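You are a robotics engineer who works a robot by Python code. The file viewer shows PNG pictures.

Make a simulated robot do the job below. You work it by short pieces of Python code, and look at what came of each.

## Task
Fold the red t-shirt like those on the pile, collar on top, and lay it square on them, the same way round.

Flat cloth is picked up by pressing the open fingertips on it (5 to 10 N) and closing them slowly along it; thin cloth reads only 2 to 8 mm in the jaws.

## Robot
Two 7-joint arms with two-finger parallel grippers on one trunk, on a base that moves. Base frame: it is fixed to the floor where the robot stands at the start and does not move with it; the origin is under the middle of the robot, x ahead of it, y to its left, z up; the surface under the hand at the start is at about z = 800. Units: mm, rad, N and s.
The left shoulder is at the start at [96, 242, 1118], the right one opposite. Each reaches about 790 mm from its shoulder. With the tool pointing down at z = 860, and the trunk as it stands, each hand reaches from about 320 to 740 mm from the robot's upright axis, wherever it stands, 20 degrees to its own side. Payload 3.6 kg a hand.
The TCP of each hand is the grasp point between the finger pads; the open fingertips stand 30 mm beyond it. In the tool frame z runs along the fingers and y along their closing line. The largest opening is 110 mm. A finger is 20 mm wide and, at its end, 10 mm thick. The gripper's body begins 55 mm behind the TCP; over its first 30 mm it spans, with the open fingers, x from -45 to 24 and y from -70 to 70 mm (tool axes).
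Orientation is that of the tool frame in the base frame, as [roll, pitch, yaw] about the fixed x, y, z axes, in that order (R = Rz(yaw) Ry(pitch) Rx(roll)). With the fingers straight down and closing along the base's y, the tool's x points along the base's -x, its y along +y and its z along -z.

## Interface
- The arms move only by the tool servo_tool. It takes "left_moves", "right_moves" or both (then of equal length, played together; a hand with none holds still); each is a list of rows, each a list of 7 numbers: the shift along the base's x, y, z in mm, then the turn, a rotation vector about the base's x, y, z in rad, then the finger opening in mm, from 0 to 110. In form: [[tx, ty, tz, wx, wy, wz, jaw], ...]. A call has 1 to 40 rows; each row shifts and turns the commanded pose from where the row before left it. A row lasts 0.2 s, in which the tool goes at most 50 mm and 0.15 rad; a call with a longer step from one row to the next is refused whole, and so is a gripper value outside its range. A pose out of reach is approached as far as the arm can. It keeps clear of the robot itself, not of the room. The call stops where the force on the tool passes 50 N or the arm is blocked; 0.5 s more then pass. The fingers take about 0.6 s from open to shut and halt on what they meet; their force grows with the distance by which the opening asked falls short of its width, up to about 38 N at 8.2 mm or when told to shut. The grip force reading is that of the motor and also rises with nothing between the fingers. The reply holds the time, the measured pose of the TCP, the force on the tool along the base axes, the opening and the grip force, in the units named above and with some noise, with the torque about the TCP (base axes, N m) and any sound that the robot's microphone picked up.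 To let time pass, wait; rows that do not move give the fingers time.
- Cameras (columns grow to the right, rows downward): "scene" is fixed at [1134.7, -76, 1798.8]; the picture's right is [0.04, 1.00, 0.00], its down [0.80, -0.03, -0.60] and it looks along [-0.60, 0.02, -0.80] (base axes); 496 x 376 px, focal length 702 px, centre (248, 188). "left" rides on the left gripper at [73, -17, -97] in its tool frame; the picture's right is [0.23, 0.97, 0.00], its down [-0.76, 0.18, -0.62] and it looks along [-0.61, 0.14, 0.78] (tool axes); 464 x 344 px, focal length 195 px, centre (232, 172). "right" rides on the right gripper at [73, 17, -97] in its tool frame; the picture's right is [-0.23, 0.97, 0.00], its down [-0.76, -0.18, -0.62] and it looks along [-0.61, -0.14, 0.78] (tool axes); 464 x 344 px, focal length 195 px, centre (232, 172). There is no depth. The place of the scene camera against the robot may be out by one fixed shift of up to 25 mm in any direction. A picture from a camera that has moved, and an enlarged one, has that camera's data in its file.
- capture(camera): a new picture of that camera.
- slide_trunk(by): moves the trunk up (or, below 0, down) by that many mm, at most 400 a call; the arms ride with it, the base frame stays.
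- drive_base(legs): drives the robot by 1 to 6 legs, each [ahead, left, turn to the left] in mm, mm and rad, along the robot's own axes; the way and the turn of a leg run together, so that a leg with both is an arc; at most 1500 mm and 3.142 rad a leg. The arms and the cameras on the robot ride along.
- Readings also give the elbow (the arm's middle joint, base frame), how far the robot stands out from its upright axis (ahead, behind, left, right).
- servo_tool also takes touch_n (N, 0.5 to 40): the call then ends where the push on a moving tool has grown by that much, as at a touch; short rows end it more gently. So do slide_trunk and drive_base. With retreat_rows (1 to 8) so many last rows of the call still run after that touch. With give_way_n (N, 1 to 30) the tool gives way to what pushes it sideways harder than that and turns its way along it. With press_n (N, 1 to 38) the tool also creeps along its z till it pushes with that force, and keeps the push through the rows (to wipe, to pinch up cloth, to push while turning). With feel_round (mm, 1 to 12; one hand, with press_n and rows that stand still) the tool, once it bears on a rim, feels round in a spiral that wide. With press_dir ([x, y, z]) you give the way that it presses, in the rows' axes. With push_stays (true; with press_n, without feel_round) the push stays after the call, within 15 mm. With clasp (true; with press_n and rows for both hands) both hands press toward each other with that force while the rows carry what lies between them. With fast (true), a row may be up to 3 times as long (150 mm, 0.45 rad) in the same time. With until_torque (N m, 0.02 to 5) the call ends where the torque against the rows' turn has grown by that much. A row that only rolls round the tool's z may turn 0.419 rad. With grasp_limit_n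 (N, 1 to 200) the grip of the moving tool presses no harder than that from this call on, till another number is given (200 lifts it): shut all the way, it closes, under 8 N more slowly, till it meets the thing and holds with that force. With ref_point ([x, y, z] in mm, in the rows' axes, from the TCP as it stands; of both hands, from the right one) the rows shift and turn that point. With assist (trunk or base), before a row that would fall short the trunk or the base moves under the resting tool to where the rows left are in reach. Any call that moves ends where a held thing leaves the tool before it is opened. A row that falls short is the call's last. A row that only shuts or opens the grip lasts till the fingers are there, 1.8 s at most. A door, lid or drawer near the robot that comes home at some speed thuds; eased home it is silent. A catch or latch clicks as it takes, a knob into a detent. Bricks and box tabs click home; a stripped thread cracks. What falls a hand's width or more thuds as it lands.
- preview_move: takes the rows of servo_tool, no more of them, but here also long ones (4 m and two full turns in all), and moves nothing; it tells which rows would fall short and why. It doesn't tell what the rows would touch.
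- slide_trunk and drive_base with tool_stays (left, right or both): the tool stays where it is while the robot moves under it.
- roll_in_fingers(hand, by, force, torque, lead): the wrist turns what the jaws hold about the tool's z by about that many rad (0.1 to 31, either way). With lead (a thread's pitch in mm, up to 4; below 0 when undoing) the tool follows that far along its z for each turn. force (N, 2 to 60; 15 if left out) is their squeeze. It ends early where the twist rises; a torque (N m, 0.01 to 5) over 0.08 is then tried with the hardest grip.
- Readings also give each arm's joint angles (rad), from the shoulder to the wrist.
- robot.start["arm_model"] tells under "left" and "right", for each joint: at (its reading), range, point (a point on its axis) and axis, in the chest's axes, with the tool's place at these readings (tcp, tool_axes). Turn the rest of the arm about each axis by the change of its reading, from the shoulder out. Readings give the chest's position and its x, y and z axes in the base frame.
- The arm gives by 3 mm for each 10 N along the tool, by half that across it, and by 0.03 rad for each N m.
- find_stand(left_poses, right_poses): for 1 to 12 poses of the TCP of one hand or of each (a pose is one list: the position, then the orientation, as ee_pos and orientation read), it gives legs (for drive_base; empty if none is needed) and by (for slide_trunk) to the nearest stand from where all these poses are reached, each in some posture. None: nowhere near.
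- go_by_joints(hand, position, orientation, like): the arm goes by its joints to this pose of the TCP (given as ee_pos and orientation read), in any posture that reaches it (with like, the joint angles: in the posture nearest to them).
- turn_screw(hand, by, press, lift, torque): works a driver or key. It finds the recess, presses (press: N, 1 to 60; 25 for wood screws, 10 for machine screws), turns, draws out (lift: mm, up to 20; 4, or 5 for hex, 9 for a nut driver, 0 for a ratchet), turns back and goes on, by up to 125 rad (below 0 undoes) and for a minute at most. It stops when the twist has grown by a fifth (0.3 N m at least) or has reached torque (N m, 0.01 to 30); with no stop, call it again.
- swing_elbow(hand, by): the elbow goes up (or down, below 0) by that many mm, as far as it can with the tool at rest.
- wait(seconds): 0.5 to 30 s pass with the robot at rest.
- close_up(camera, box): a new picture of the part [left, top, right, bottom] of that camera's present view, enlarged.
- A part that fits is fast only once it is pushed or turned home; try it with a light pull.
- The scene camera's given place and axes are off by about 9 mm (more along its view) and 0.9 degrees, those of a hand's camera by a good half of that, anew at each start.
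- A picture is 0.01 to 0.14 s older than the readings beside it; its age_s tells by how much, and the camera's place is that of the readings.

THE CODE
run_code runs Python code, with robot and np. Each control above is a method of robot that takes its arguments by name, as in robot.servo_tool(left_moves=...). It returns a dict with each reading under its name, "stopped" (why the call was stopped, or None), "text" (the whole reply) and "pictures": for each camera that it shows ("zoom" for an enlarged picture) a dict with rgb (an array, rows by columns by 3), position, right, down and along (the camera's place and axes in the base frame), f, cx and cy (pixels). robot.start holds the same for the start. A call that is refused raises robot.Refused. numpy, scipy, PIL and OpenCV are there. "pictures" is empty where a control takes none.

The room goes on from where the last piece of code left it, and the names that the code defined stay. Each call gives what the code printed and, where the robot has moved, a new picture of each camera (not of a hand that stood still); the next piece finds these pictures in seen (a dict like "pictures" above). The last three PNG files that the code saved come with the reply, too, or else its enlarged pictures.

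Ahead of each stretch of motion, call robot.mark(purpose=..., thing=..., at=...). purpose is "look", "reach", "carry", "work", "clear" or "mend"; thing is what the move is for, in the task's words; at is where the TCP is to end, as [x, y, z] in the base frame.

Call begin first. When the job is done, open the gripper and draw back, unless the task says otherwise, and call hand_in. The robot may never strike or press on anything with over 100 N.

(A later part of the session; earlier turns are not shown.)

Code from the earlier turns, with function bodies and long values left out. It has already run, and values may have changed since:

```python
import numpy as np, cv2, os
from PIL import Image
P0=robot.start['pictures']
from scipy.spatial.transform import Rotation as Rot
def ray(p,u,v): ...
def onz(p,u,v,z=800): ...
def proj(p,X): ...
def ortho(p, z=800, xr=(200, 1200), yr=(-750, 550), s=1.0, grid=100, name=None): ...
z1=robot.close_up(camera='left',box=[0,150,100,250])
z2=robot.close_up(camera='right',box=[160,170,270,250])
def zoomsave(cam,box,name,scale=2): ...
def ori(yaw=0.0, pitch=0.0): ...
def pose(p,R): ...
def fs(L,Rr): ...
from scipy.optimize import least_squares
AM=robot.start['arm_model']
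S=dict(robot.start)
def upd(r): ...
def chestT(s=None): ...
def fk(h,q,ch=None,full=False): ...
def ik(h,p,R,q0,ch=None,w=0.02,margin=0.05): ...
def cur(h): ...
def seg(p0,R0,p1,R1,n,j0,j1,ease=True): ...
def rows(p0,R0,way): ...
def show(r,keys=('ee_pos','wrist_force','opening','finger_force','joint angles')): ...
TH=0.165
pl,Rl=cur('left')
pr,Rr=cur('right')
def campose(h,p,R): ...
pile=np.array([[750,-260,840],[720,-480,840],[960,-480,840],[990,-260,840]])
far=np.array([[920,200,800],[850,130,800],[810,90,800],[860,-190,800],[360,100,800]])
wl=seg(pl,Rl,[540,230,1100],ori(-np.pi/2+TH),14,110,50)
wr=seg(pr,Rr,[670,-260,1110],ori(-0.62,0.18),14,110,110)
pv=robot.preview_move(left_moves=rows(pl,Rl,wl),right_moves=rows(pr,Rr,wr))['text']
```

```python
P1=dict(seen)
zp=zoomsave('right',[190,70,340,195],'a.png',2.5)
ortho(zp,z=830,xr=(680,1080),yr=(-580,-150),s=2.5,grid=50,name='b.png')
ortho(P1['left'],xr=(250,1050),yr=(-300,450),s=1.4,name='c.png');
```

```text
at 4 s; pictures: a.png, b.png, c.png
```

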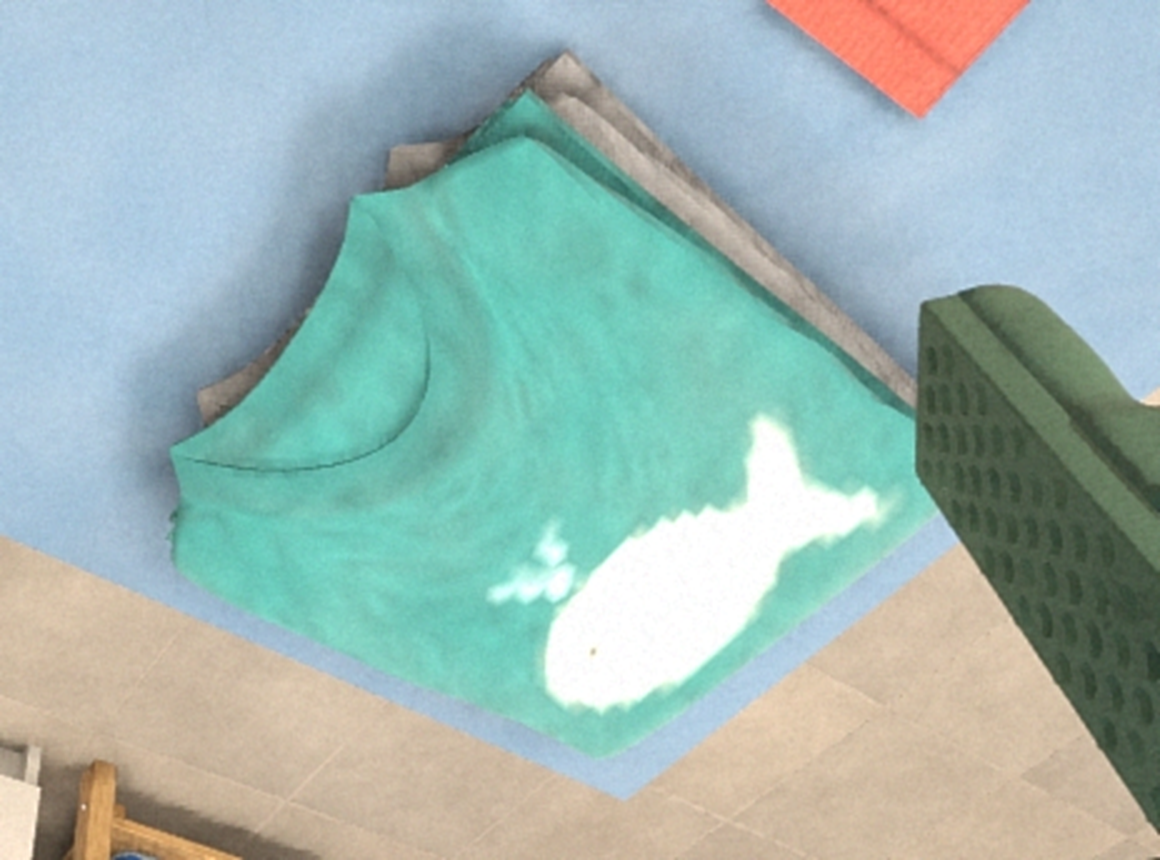

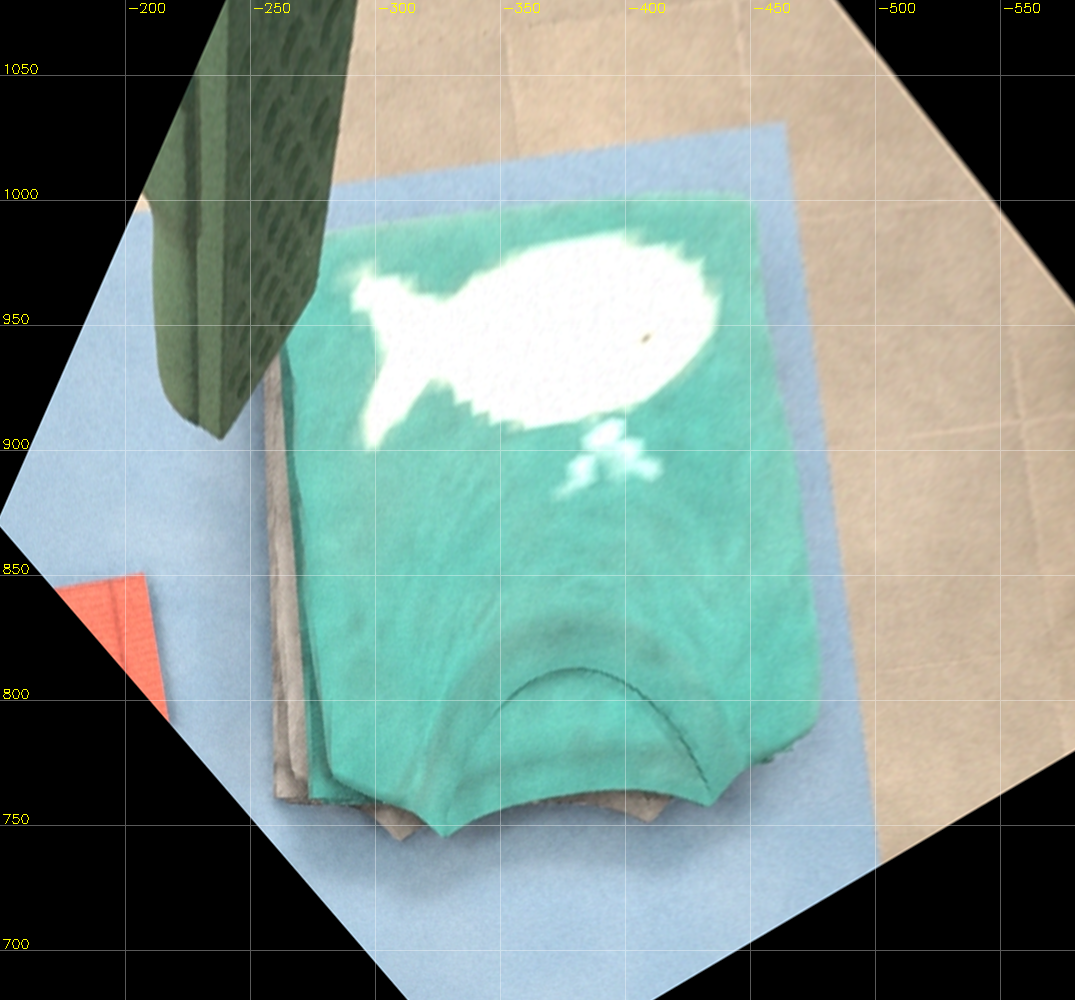

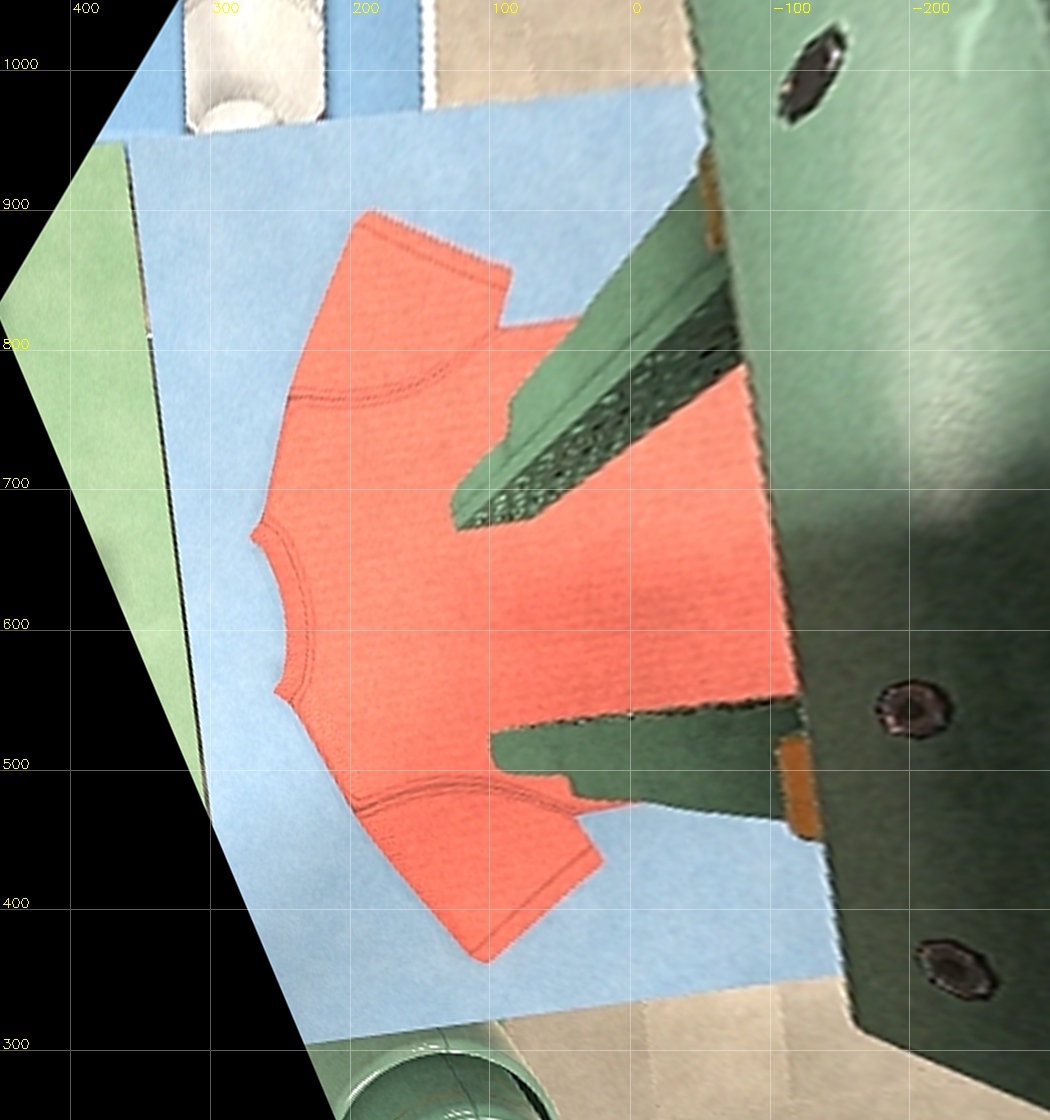

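```python
zl1=zoomsave('left',[115,45,265,157],'a.png',2.5)
zl2=zoomsave('left',[235,60,385,185],'b.png',2.5)
zr1=zoomsave('right',[130,0,400,200],'c.png',2.5)
print(zl1['rgb'].shape,zl2['rgb'].shape,zr1['rgb'].shape,zp['rgb'].shape)
for z in (zl1,zl2,zr1,zp): print(z['f'],z['cx'],z['cy'])
```

```text
(344, 464, 3) (344, 464, 3) (344, 464, 3) (344, 464, 3)
598.4 361.0 390.1
536.2 17.3 308.2
334.8 175.3 295.6
536.2 141.2 280.7
at 4 s; pictures: a.png, b.png, c.png
```

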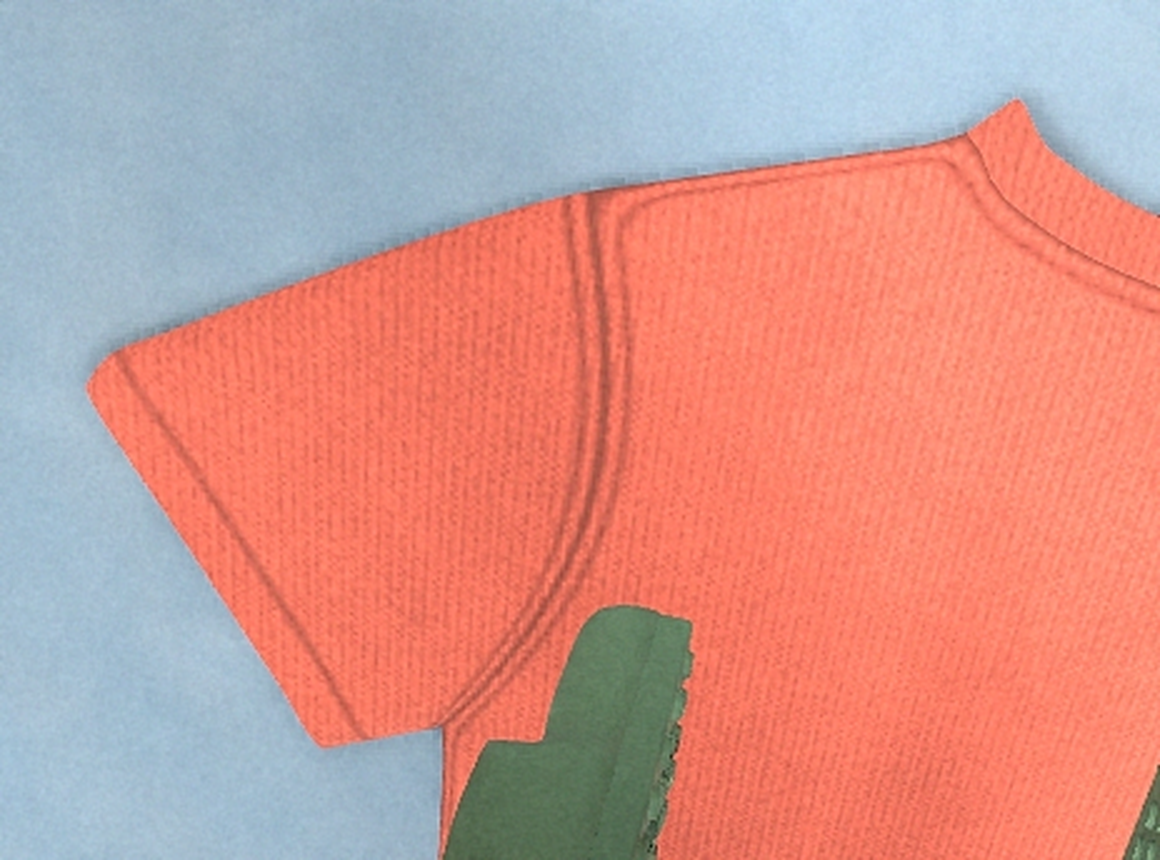

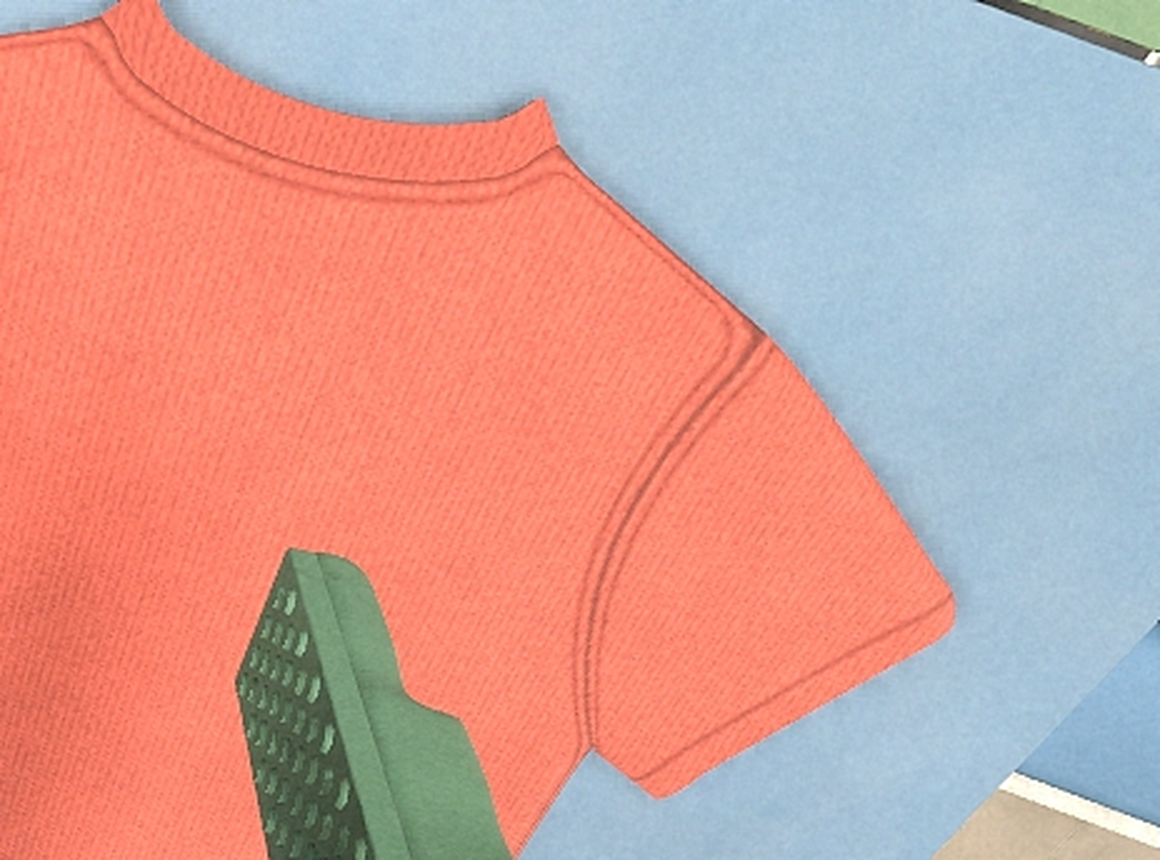

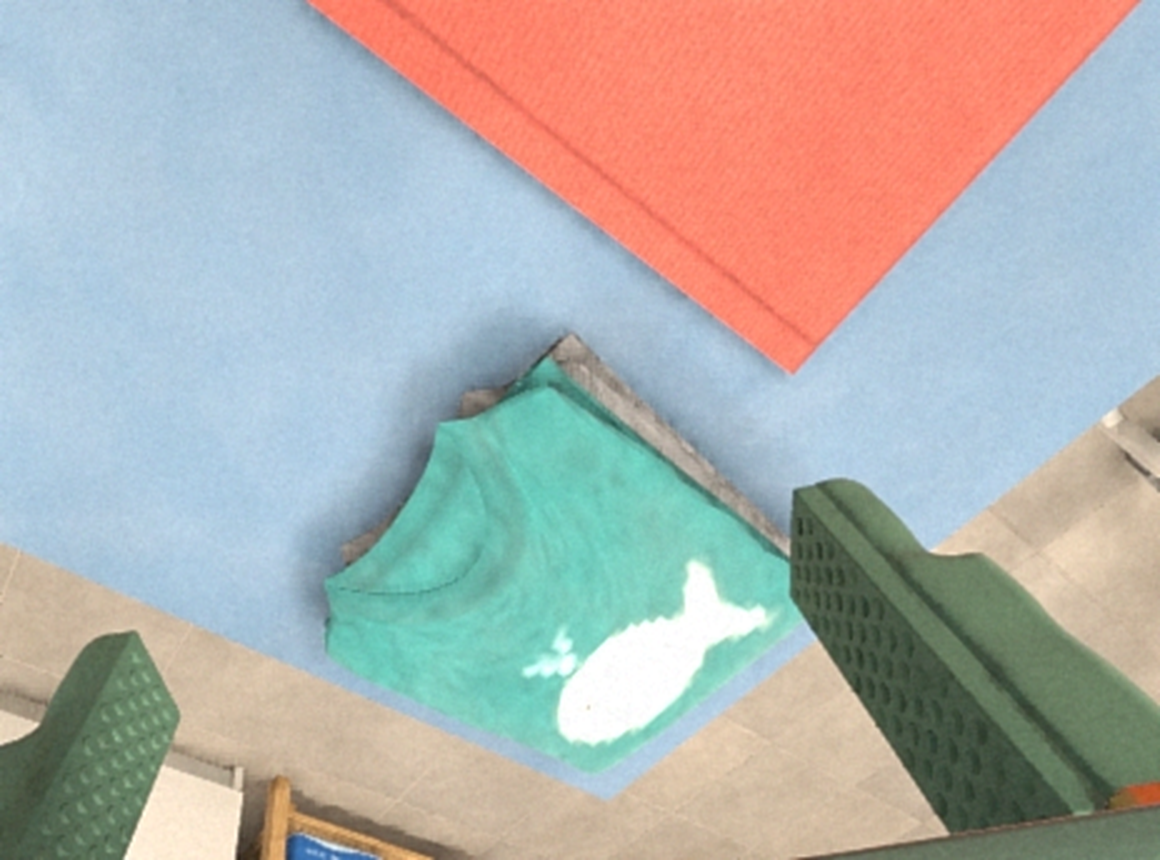

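```python
def toolpose(h,s=None):
    s=s or S; return np.array(s[h+'_ee_pos'],float),Rot.from_euler('xyz',s[h+'_orientation']).as_matrix()
OBS=[];FOBS=[]
def add(cam,p,sc,d,sig=1.0):
    for k,(u,v) in d.items(): OBS.append((cam,p,k,u/sc,v/sc,sig))
add('scene',P0['scene'],3,dict(HN=(389,764),AN=(905,673),SLN=(866,625),STN=(1003,514),CN=(1336,796),CF=(1419,988),TC=(1288,424),SHN=(1199,662)),0.7)
add('left',P0['left'],3,dict(HN=(90,250),AN=(526,280),SLN=(496,222),STN=(648,123),CN=(787,450),CF=(766,549),TC=(977,72),SHN=(749,333)),0.7)
add('right',P0['right'],3,dict(HN=(667,334),AN=(1167,124),SLN=(1140,62),TR=(133,258)),0.7)
add('left',zl1,2.5,dict(AN=(443,724),SLN=(323,747),STN=(86,386),CN=(1019,98),SHN=(592,191)),1.5)
add('left',zl2,2.5,dict(CF=(542,98),AF=(592,748),SLF=(660,799),STF=(954,622),SHF=(766,337)),1.5)
add('right',zp,2.5,dict(HF=(921,119),TFR=(625,800),pc1=(355,196),pc2=(171,447),pg1=(391,148),pg2=(198,392),pgh=(567,52),pth=(529,90),eye=(594,652),tail=(762,416),pfr=(600,760),psh=(523,137)),1.5)
z1p=z1['pictures']['zoom'];z2p=z2['pictures']['zoom']
add('right',z2p,1,dict(pc1=(260,150),pc2=(108,188),pg1=(280,130),pg2=(130,163),pgh=(367,133),pth=(350,150)),1.5)
add('left',z1p,1,dict(pc1=(107,77),pg1=(150,68),pgh=(233,96),eye=(80,243)),2)
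def addf(cam,p,sc,lst,s=None):
    tp,tR=toolpose(cam,s)
    for X,(u,v) in lst: FOBS.append((cam,p,tp+tR@np.array(X),u/sc,v/sc))
addf('right',zr1,2.5,[((10,55,30),(793,490)),((-10,55,30),(791,597)),((10,-55,30),(134,631)),((-10,-55,30),(180,712))])
addf('left',zl1,2.5,[((10,-24.5,30),(691,622))])
addf('left',zl2,2.5,[((10,24.5,30),(290,548)),((-10,24.5,30),(235,685))])
for cam,p,X,u,v in FOBS: print(cam,np.round(proj(p,X)[0],1),round(u,1),round(v,1))
CAL={c:np.zeros(6) for c in('scene','left','right')}
def corr(cam,p,cal=None):
    c=(cal or CAL)[cam]
    A=np.array([p['right'],p['down'],p['along']],float).T
    U,_,Vt=np.linalg.svd(A);A=U@Vt
    A2=A@Rot.from_rotvec(c[3:]).as_matrix()
    q=dict(p); q.update(position=np.array(p['position'])+A@c[:3],right=A2[:,0],down=A2[:,1],along=A2[:,2]); return q
PLANE={'HN':3,'AN':3,'SLN':6,'STN':3,'CN':4,'CF':4,'TC':0,'TR':0,'TFR':0,'HF':3,'AF':3,'SLF':6,'STF':3,'SHN':3,'SHF':3}
def BA(zprior=(800,10),usef=True):
    global CAL,PT,ZT
    names=sorted({o[2] for o in OBS})
    x0=np.r_[np.zeros(18),800.,np.concatenate([onz(next(o for o in OBS if o[2]==n)[1],*next(o for o in OBS if o[2]==n)[3:5],800 if n in PLANE else 830) for n in names])]
    def un(x): return {c:x[6*i:6*i+6] for i,c in enumerate(('scene','left','right'))},x[18],dict(zip(names,x[19:].reshape(-1,3)))
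    def f(x):
        cal,zt,pt=un(x); r=[]; cache={}
        def C(cam,p):
            if id(p) not in cache: cache[id(p)]=corr(cam,p,cal)
            return cache[id(p)]
        for cam,p,k,u,v,sig in OBS:
            uv,w=proj(C(cam,p),pt[k]); s=np.hypot(sig,(1.5 if cam!='scene' else 0)*p['f']/w); r+=list((uv-[u,v])/s)
        if usef:
          for cam,p,X,u,v in FOBS:
            uv,w=proj(C(cam,p),X); r+=list((uv-[u,v])/(2.5*p['f']/w))
        for c in cal: r+=list(cal[c][:3]/(15 if c=='scene' else 4))+list(cal[c][3:]/(0.012 if c=='scene' else 0.008))
        r.append((zt-zprior[0])/zprior[1])
        for n in names: r.append((pt[n][2]-zt-PLANE[n])/2 if n in PLANE else (pt[n][2]-zt-30)/25)
        return np.array(r)
    s=least_squares(f,x0,loss='soft_l1'); CAL,ZT,PT=un(s.x)
    print('cost',s.cost,'zt',ZT); 
    for c in CAL: print(c,np.round(CAL[c][:3],1),np.round(CAL[c][3:],4))
    for n in names: print(n,np.round(PT[n],1))
BA()
```

```text
right [306.3 200.2] 317.2 196.0
right [305.8 243.5] 316.4 238.8
right [ 50.  254.7] 53.6 252.4
right [ 69.  289.7] 72.0 284.8
left [267.9 244.9] 276.4 248.8
left [116.5 216.8] 116.0 219.2
left [ 93.1 276.5] 94.0 274.0
cost 14.185926013165375 zt 785.6049845397974
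scene [-5.4  5.6  4.6] [-0.0003 -0.0065  0.0126]
left [-0.   1.  -9.9] [-0.005   0.0017  0.007 ]
right [-2.   1.1  3.1] [ 0.0063 -0.0033  0.0138]
AF [837.   84.8 788.6]
AN [466.6  29.6 788.3]
CF [676.9 274.1 790. ]
CN [561.4 256.4 789.7]
HF [ 880.  -211.   788.6]
HN [ 512.5 -264.3  788.6]
SHF [785.  243.3 788.6]
SHN [469.8 197.  789.3]
SLF [876.7  75.1 791.6]
SLN [433.4   9.  790.6]
STF [924.5 184.5 788.6]
STN [356.   98.4 789.2]
TC [290.3 285.3 785. ]
TFR [1077.6 -498.1  785.6]
TR [ 387.7 -575.8  785.6]
eye [ 933.  -402.1  842. ]
pc1 [ 751.3 -333.6  812.2]
pc2 [ 761.6 -441.6  813.8]
pfr [1010.8 -463.5  815.6]
pg1 [ 759.3 -322.9  788.5]
pg2 [ 763.9 -430.4  792.4]
pgh [ 780.9 -268.6  785. ]
psh [ 775.8 -288.1  815.6]
pth [ 770.7 -279.1  807.4]
tail [ 912.2 -303.2  815.6]
at 4 s; pictures: none, as the robot has not moved
```

```python
def frame():
    global O,A_,B_,TH
    hem=(PT['HN']+PT['HF'])/2; col=(PT['CN']+PT['CF'])/2
    a=(PT['HF']-PT['HN'])+(PT['AF']-PT['AN'])+(PT['STF']-PT['STN']); b=col-hem
    TH=(np.arctan2(a[1],a[0])+np.arctan2(-b[0],b[1]))/2
    A_=np.array([np.cos(TH),np.sin(TH),0]);B_=np.array([-np.sin(TH),np.cos(TH),0]);O=np.array([hem[0],hem[1],0])
    print('TH',TH,'O',O)
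    for n in PLANE: print(n,np.round(ab(PT[n]),1),end='; ')
def ab(X): X=np.asarray(X,float); return np.array([(X-O)@A_,(X-O)@B_])
def W(a,b,z): return O+a*A_+b*B_+np.array([0,0,z])
frame()
YA=-np.pi/2+TH
gl=W(ab(PT['STN'])[0]+30,ab(PT['STN'])[1]-5,870); gr=W(ab(PT['HN'])[0]+28,14,870)
pl,Rl=cur('left'); pr,Rr=cur('right')
wl=seg(pl,Rl,gl,ori(YA),13,49,40); wr=seg(pr,Rr,gr,ori(YA),13,110,40)
print(gl,gr)
print(robot.preview_move(left_moves=rows(pl,Rl,wl)+[[0,0,-55,0,0,0,40]],right_moves=rows(pr,Rr,wr)+[[0,0,-55,0,0,0,40]])['text'])
```

```text
TH 0.14994127643182253 O [ 696.24496092 -237.64771659    0.        ]
HN [-185.6    1.1]; AN [-187.1  298.6]; SLN [-223.   283.1]; STN [-286.2  383.1]; CN [-59.5 508.7]; CF [ 57.3 508.9]; TC [-323.3  577.7]; TR [-355.6 -288.3]; TFR [ 338.1 -314.5]; HF [185.6  -1.1]; AF [187.3 297.8]; SLF [225.1 282.3]; STF [288.7 383.3]; SHN [-159.   463.6]; SHF [159.6 462.3]; [386.43413006  97.92750074 870.        ] [ 538.29951121 -247.35048512  870.        ]
every row is in reach
at 4 s; pictures: scene
```

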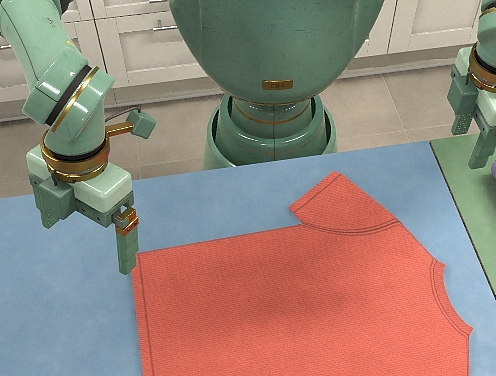

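```python
robot.mark(purpose='reach',thing='near sleeve and near hem corner of the red t-shirt',at=[float(x) for x in gl])
r=upd(robot.servo_tool(left_moves=rows(pl,Rl,wl),right_moves=rows(pr,Rr,wr))); show(r)
S2=dict(S)
zl3=zoomsave('left',[132,60,332,210],'a.png',2.5)
zr3=zoomsave('right',[132,60,332,210],'b.png',2.5)
zs3=zoomsave('scene',[60,60,460,360],'c.png',2.5)
```

```text
t 7.9 stopped: None
  left ee_pos=[386.6, 98.7, 869.3] wrist_force=[0.0, 0.2, 0.1] opening=39.9 finger_force=0.1 joint angles=[1.566, 0.576, -1.548, 2.185, 2.0, -1.95, 0.817]
  right ee_pos=[538.6, -247.2, 870.7] wrist_force=[0.3, 0.1, 0.0] opening=39.9 finger_force=0.1 joint angles=[1.653, 0.806, -1.564, 1.67, -2.234, 1.806, -1.417]
at 8 s; pictures: scene, right, left, a.png, b.png, c.png
```

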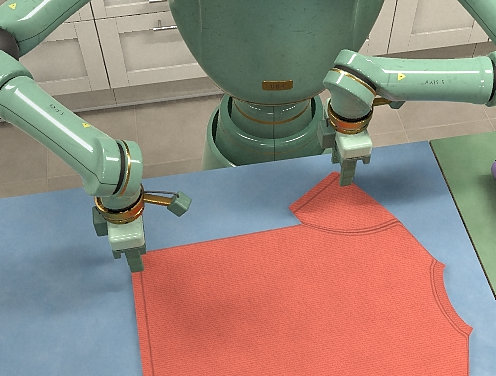

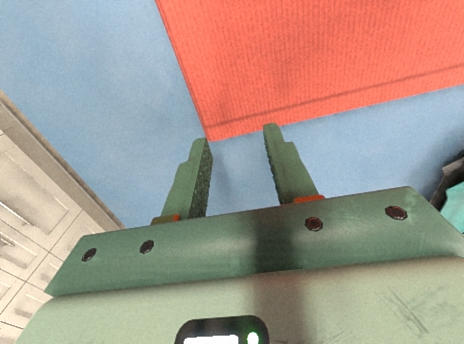

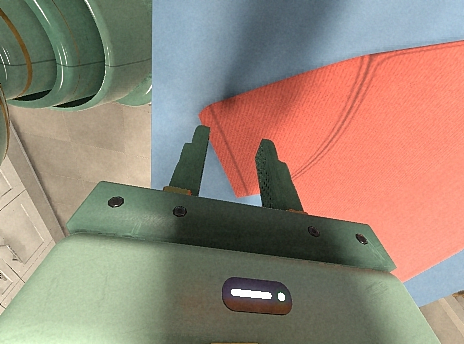

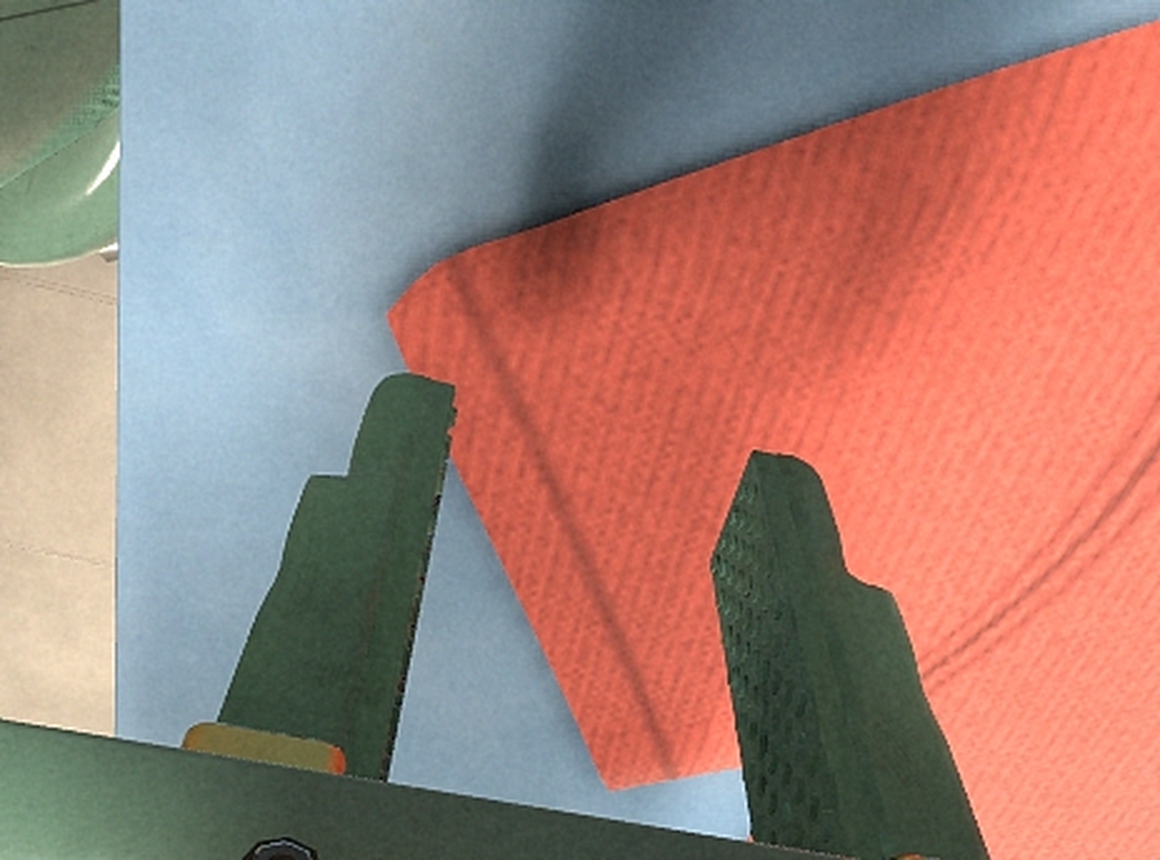

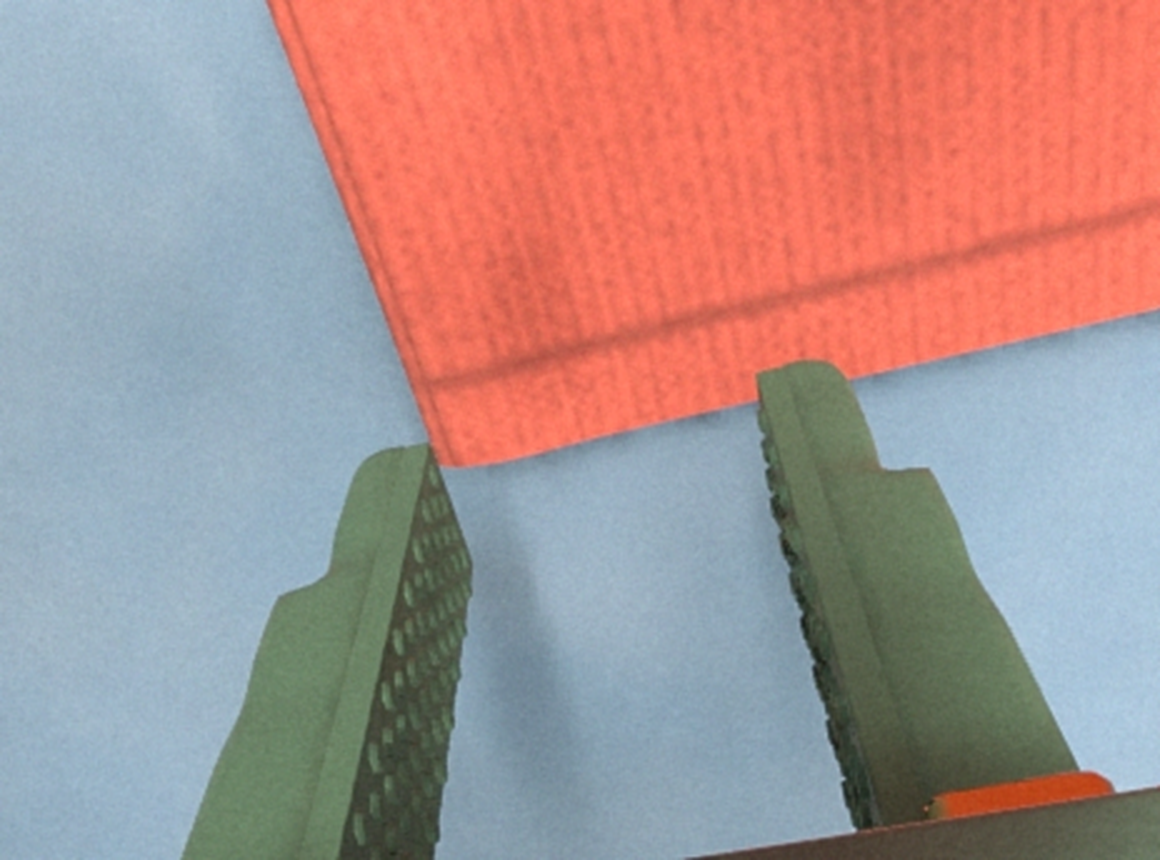

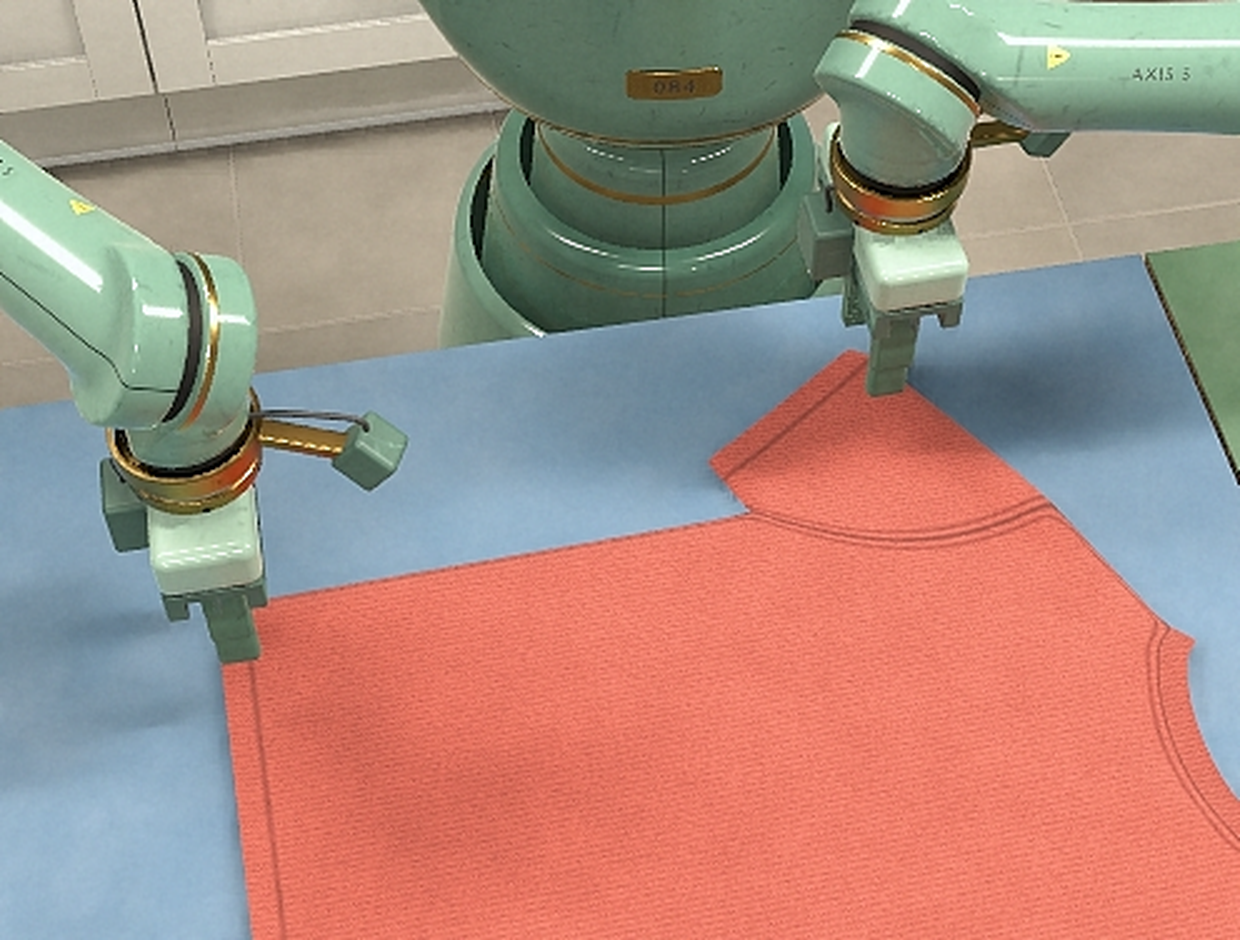

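```python
P2=dict(seen)
add('left',zl3,2.5,dict(STN=(387,315),SLN=(610,790)),1.5)
add('left',P2['left'],1,dict(SHN=(371,53.5)),0.8)
add('right',zr3,2.5,dict(HN=(441,467)),1.5)
addf('left',zl3,2.5,[((10,-20,30),(456,385)),((10,20,30),(754,450)),((-10,20,30),(710,566))])
addf('right',zr3,2.5,[((10,-20,30),(430,443)),((-10,-20,30),(473,565)),((10,20,30),(757,375))])
for h,uv in(('left',(887,394)),('right',(241,659))):
    tp,tR=toolpose(h); FOBS.append(('scene',zs3,tp+tR@np.array([0,27,29]),uv[0]/2.5,uv[1]/2.5))
BA(); frame()
print()
for cam,p,X,u,v in FOBS: 
    uv,w=proj(corr(cam,p),X); print(cam,np.round((uv-[u,v])*w/p['f'],1))
```

```text
cost 30.24663609544205 zt 793.6577598366633
scene [-2.3 -6.   1.5] [-0.0049 -0.0106  0.0115]
left [ -0.   -0.  -14.7] [-0.0121 -0.0015  0.0016]
right [-2.1  0.8 -1.4] [-0.0023 -0.0014  0.0108]
AF [831.7  87.4 796.7]
AN [465.   27.7 796. ]
CF [673.3 273.2 797.5]
CN [558.6 254.8 797.6]
HF [ 876.9 -210.5  796.7]
HN [ 511.3 -265.1  797.4]
SHF [779.1 244.4 796.7]
SHN [467.8 194.7 797.2]
SLF [871.   77.9 799.7]
SLN [432.    6.7 799. ]
STF [917.1 186.6 796.7]
STN [354.4  95.9 797.3]
TC [289.8 281.2 793.4]
TFR [1077.1 -496.6  793.7]
TR [ 389.  -572.6  793.7]
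eye [ 923.3 -395.1  858.1]
pc1 [ 747.9 -331.2  823.6]
pc2 [ 760.1 -439.   822.9]
pfr [1009.4 -461.6  823.7]
pg1 [ 756.  -320.7  800.2]
pg2 [ 762.3 -427.9  801.8]
pgh [ 777.2 -267.1  796.6]
psh [ 773.7 -286.9  823.7]
pth [ 768.1 -277.6  816.9]
tail [ 909.4 -301.6  823.7]
TH 0.15574885401798877 O [ 694.08577058 -237.80884538    0.        ]
HN [-184.8    1.3]; AN [-185.1  297.9]; SLN [-221.   282.2]; STN [-283.8  382.3]; CN [-57.4 507.6]; CF [ 58.7 508. ]; TC [-318.8  575.4]; TR [-353.3 -283.4]; TFR [ 338.2 -315.1]; HF [184.8  -1.3]; AF [186.4 299.9]; SLF [223.8 284.5]; STF [286.2 384.7]; SHN [-156.5  462.4]; SHF [158.8 463.2]; 
right [-2.9  0.4]
right [-3.   0.5]
right [1.1 0.6]
right [1.4 1.7]
left [0.3 0.7]
left [-2.3 -0.2]
left [-2.1 -0.4]
left [0.  0.8]
left [-2.2 -0.1]
left [-2.  -0.4]
right [-0.  0.]
right [0.3 0.3]
right [-2.4 -0.1]
scene [-2.7 -4.4]
scene [-0.7 -3.3]
at 8 s; pictures: none, as the robot has not moved
```

```python
YA=-np.pi/2+TH
gl=W(ab(PT['STN'])[0]+30,ab(PT['STN'])[1]-3,836); gr=W(ab(PT['HN'])[0]+28,16,836)
pl,Rl=cur('left'); pr,Rr=cur('right')
wl=seg(pl,Rl,gl,ori(YA),2,40,40); wr=seg(pr,Rr,gr,ori(YA),2,40,40)
robot.mark(purpose='reach',thing='near sleeve and near hem corner of the red t-shirt',at=[float(gl[0]),float(gl[1]),822.])
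r=upd(robot.servo_tool(left_moves=rows(pl,Rl,wl),right_moves=rows(pr,Rr,wr))); show(r)
dn=[[0,0,-3,0,0,0,40]]*9
r=upd(robot.servo_tool(left_moves=dn,right_moves=dn,touch_n=3)); show(r); print(r['text'][:300])
```

```text
t 8.6 stopped: None
  left ee_pos=[384.8, 97.0, 836.0] wrist_force=[-0.2, 0.2, -0.2] opening=39.9 finger_force=0.0 joint angles=[1.48, 0.571, -1.573, 2.159, 1.885, -1.92, 0.787]
  right ee_pos=[536.5, -246.3, 835.6] wrist_force=[0.2, 0.1, 0.0] opening=39.9 finger_force=0.0 joint angles=[1.581, 0.796, -1.573, 1.649, -2.253, 1.731, -1.395]
t 9.9 stopped: stopped in row 4 (right hand): the force on the tool changed by as much as was asked; the commanded pose now lies on the row's line, as far along as the tool got
  left ee_pos=[384.7, 96.9, 830.6] wrist_force=[0.5, 0.5, 2.5] opening=39.9 finger_force=0.5 joint angles=[1.466, 0.569, -1.576, 2.154, 1.864, -1.913, 0.78]
  right ee_pos=[537.0, -246.7, 830.7] wrist_force=[0.5, 0.2, 1.8] opening=39.9 finger_force=0.6 joint angles=[1.573, 0.792, -1.574, 1.642, -2.257, 1.719, -1.391]
t: 9.9
left_ee_pos: [384.7, 96.9, 830.6]
left_orientation: [3.141, 0.0, 1.719]
left_wrist_force: [0.5, 0.5, 2.5]
left_wrist_torque: [-0.05, -0.05, 0.01]
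left_opening: 39.9
left_finger_force: 0.5
left_joint angles: [1.466, 0.569, -1.576, 2.154, 1.864, -1.913, 0.78]
left_elbow: [360.0, 384.8, 1030.1]
at 10 s; pictures: scene, right, left
```

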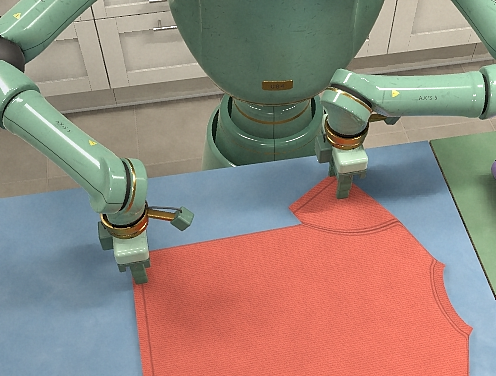

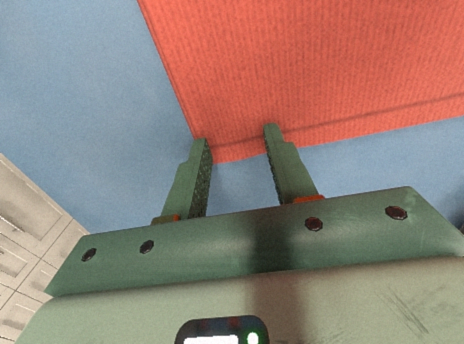

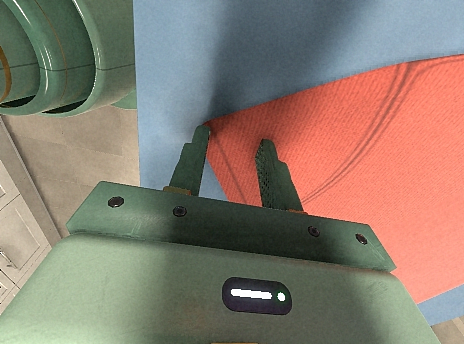

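```python
zl4=zoomsave('left',[180,100,300,190],'a.png',2)
zr4=zoomsave('right',[180,100,300,190],'b.png',2)
```

```text
at 10 s; pictures: a.png, b.png
```

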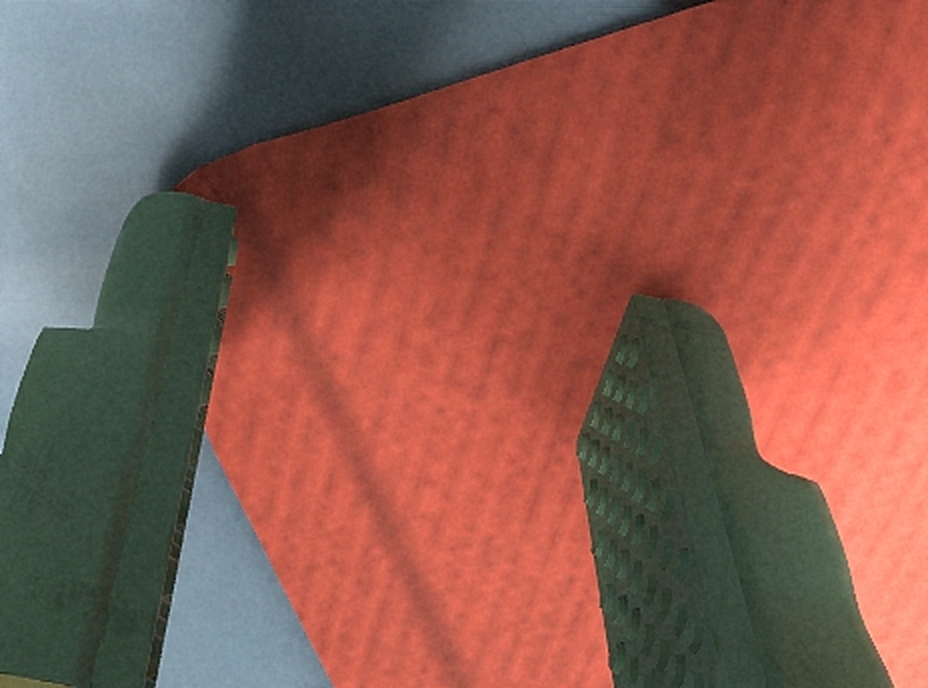

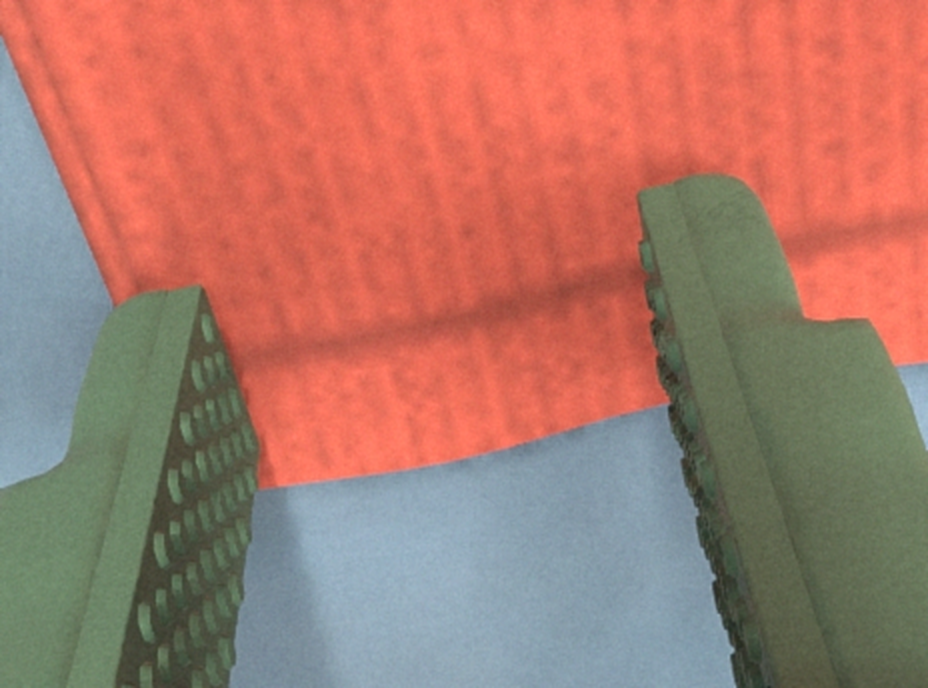

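```python
def pinch_rows(j0,d,step=5,pre=3,post=3):
    out=[[0,0,0,0,0,0,j0]]*pre; j=j0
    while j>0:
        s=min(step,j); j-=s
        k=s/2 if j>=5 else 0
        out.append([float(d[0]*k),float(d[1]*k),0,0,0,0,float(j)])
    return out+[[0,0,0,0,0,0,0]]*post
robot.mark(purpose='reach',thing='pinch the near sleeve and hem corner of the red t-shirt',at=[402,99,829])
r=upd(robot.servo_tool(left_moves=pinch_rows(40,A_),right_moves=pinch_rows(40,A_),press_n=7)); show(r)
zl4=zoomsave('left',[160,80,320,200],'a.png',2)
zr4=zoomsave('right',[160,80,320,200],'b.png',2)
```

```text
t 13.2 stopped: None
  left ee_pos=[401.2, 99.6, 830.0] wrist_force=[-0.6, 0.5, 8.8] opening=3.1 finger_force=38.7 joint angles=[1.466, 0.569, -1.56, 2.093, 1.873, -1.904, 0.714]
  right ee_pos=[553.2, -243.0, 830.3] wrist_force=[-0.5, 0.7, 7.4] opening=3.5 finger_force=38.2 joint angles=[1.576, 0.747, -1.574, 1.56, -2.246, 1.712, -1.422]
at 13 s; pictures: scene, right, left, a.png, b.png
```

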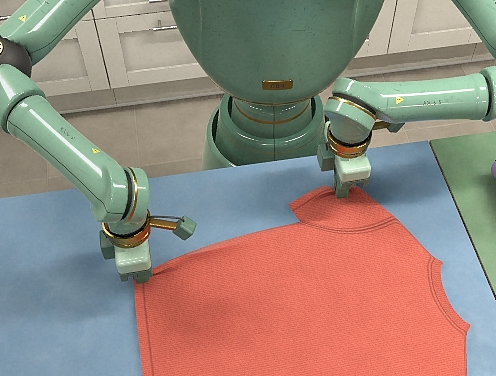

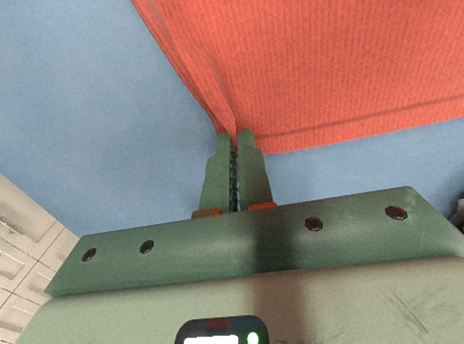

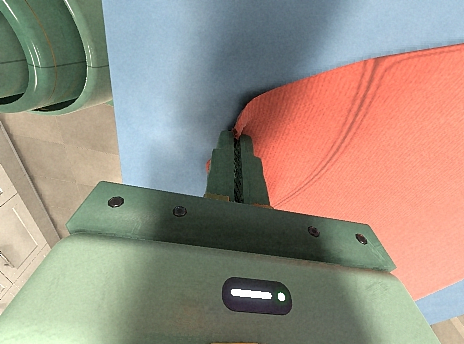

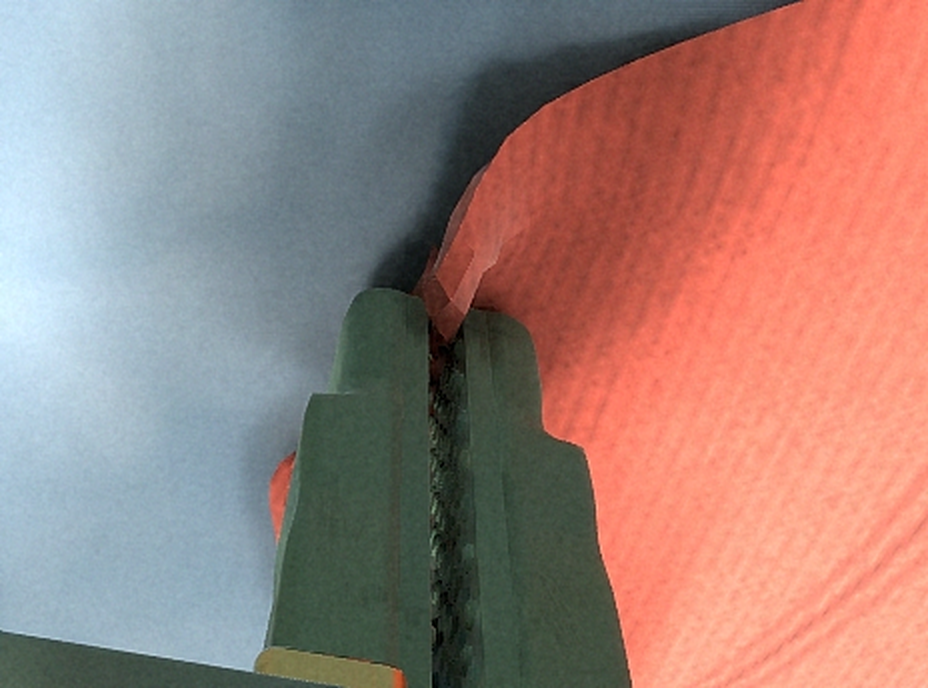

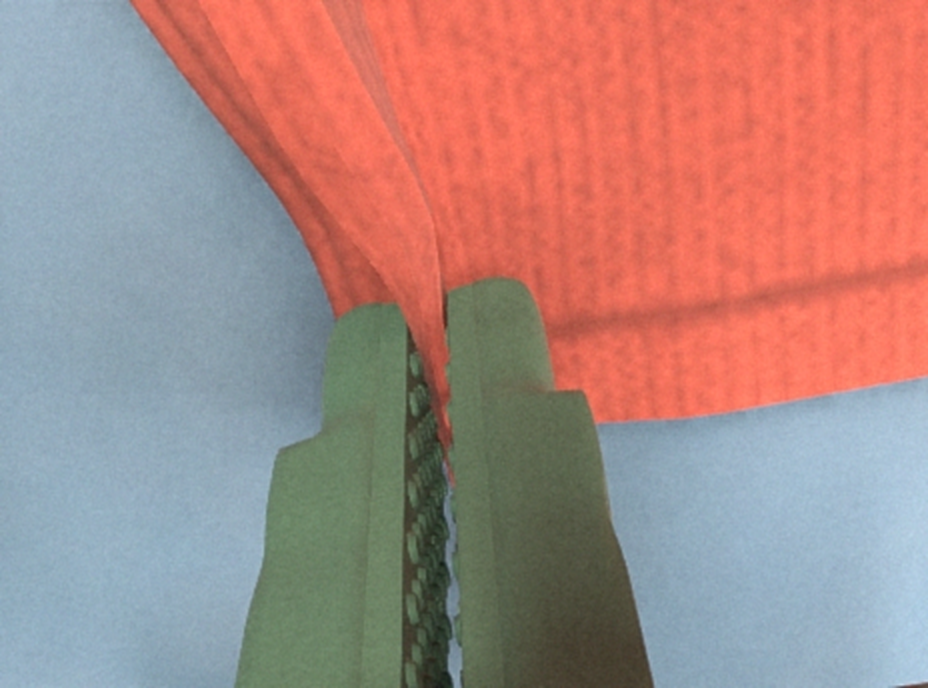

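```python
BA(zprior=(798.5,0.7)); frame()
Image.fromarray(P1['left']['rgb'][:200,:140]).resize((840,1200),Image.LANCZOS).save('a.png')
zs=zoomsave('scene',[160,0,380,175],'b.png',2.5)
```

```text
cost 31.823893770500035 zt 798.1194942531206
scene [-2.6 -6.9  0.7] [-0.004  -0.0101  0.0101]
left [  0.    0.2 -17.3] [-0.0164 -0.0013  0.001 ]
right [-2.3  0.7 -3.6] [-0.007   0.001   0.0126]
AF [831.3  87.8 801.1]
AN [465.2  28.  800.1]
CF [672.9 273.1 801.9]
CN [558.5 254.7 801.9]
HF [ 876.5 -209.8  801.1]
HN [ 511.7 -264.1  801.3]
SHF [778.1 244.5 801.1]
SHN [467.4 194.9 801. ]
SLF [870.5  78.3 804.1]
SLN [432.2   7.  802.9]
STF [916.1 186.9 801.1]
STN [354.7  96.2 801.2]
TC [290.2 280.8 797.9]
TFR [1077.9 -495.8  798.1]
TR [ 389.5 -568.5  798.1]
eye [ 921.8 -393.1  863.5]
pc1 [ 747.7 -330.1  827.8]
pc2 [ 760.6 -438.1  826. ]
pfr [1009.6 -460.5  828.1]
pg1 [ 755.9 -319.6  804.5]
pg2 [ 762.9 -427.   805. ]
pgh [ 777.1 -266.1  801.1]
psh [ 773.4 -285.7  828.1]
pth [ 768.  -276.6  820.9]
tail [ 909.  -300.6  828.1]
TH 0.15622997046954645 O [ 694.11126139 -236.93307535    0.        ]
HN [-184.4    1.6]; AN [-184.9  297.3]; SLN [-220.7  281.7]; STN [-283.5  381.9]; CN [-57.4 506.7]; CF [ 58.4 507.1]; TC [-318.4  574.3]; TR [-352.5 -280.1]; TFR [ 338.8 -315.5]; HF [184.4  -1.6]; AF [186.  299.4]; SLF [223.3 284. ]; STF [285.2 384.2]; SHN [-156.7  461.9]; SHF [157.9 462.5];
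at 13 s; pictures: a.png, b.png
```

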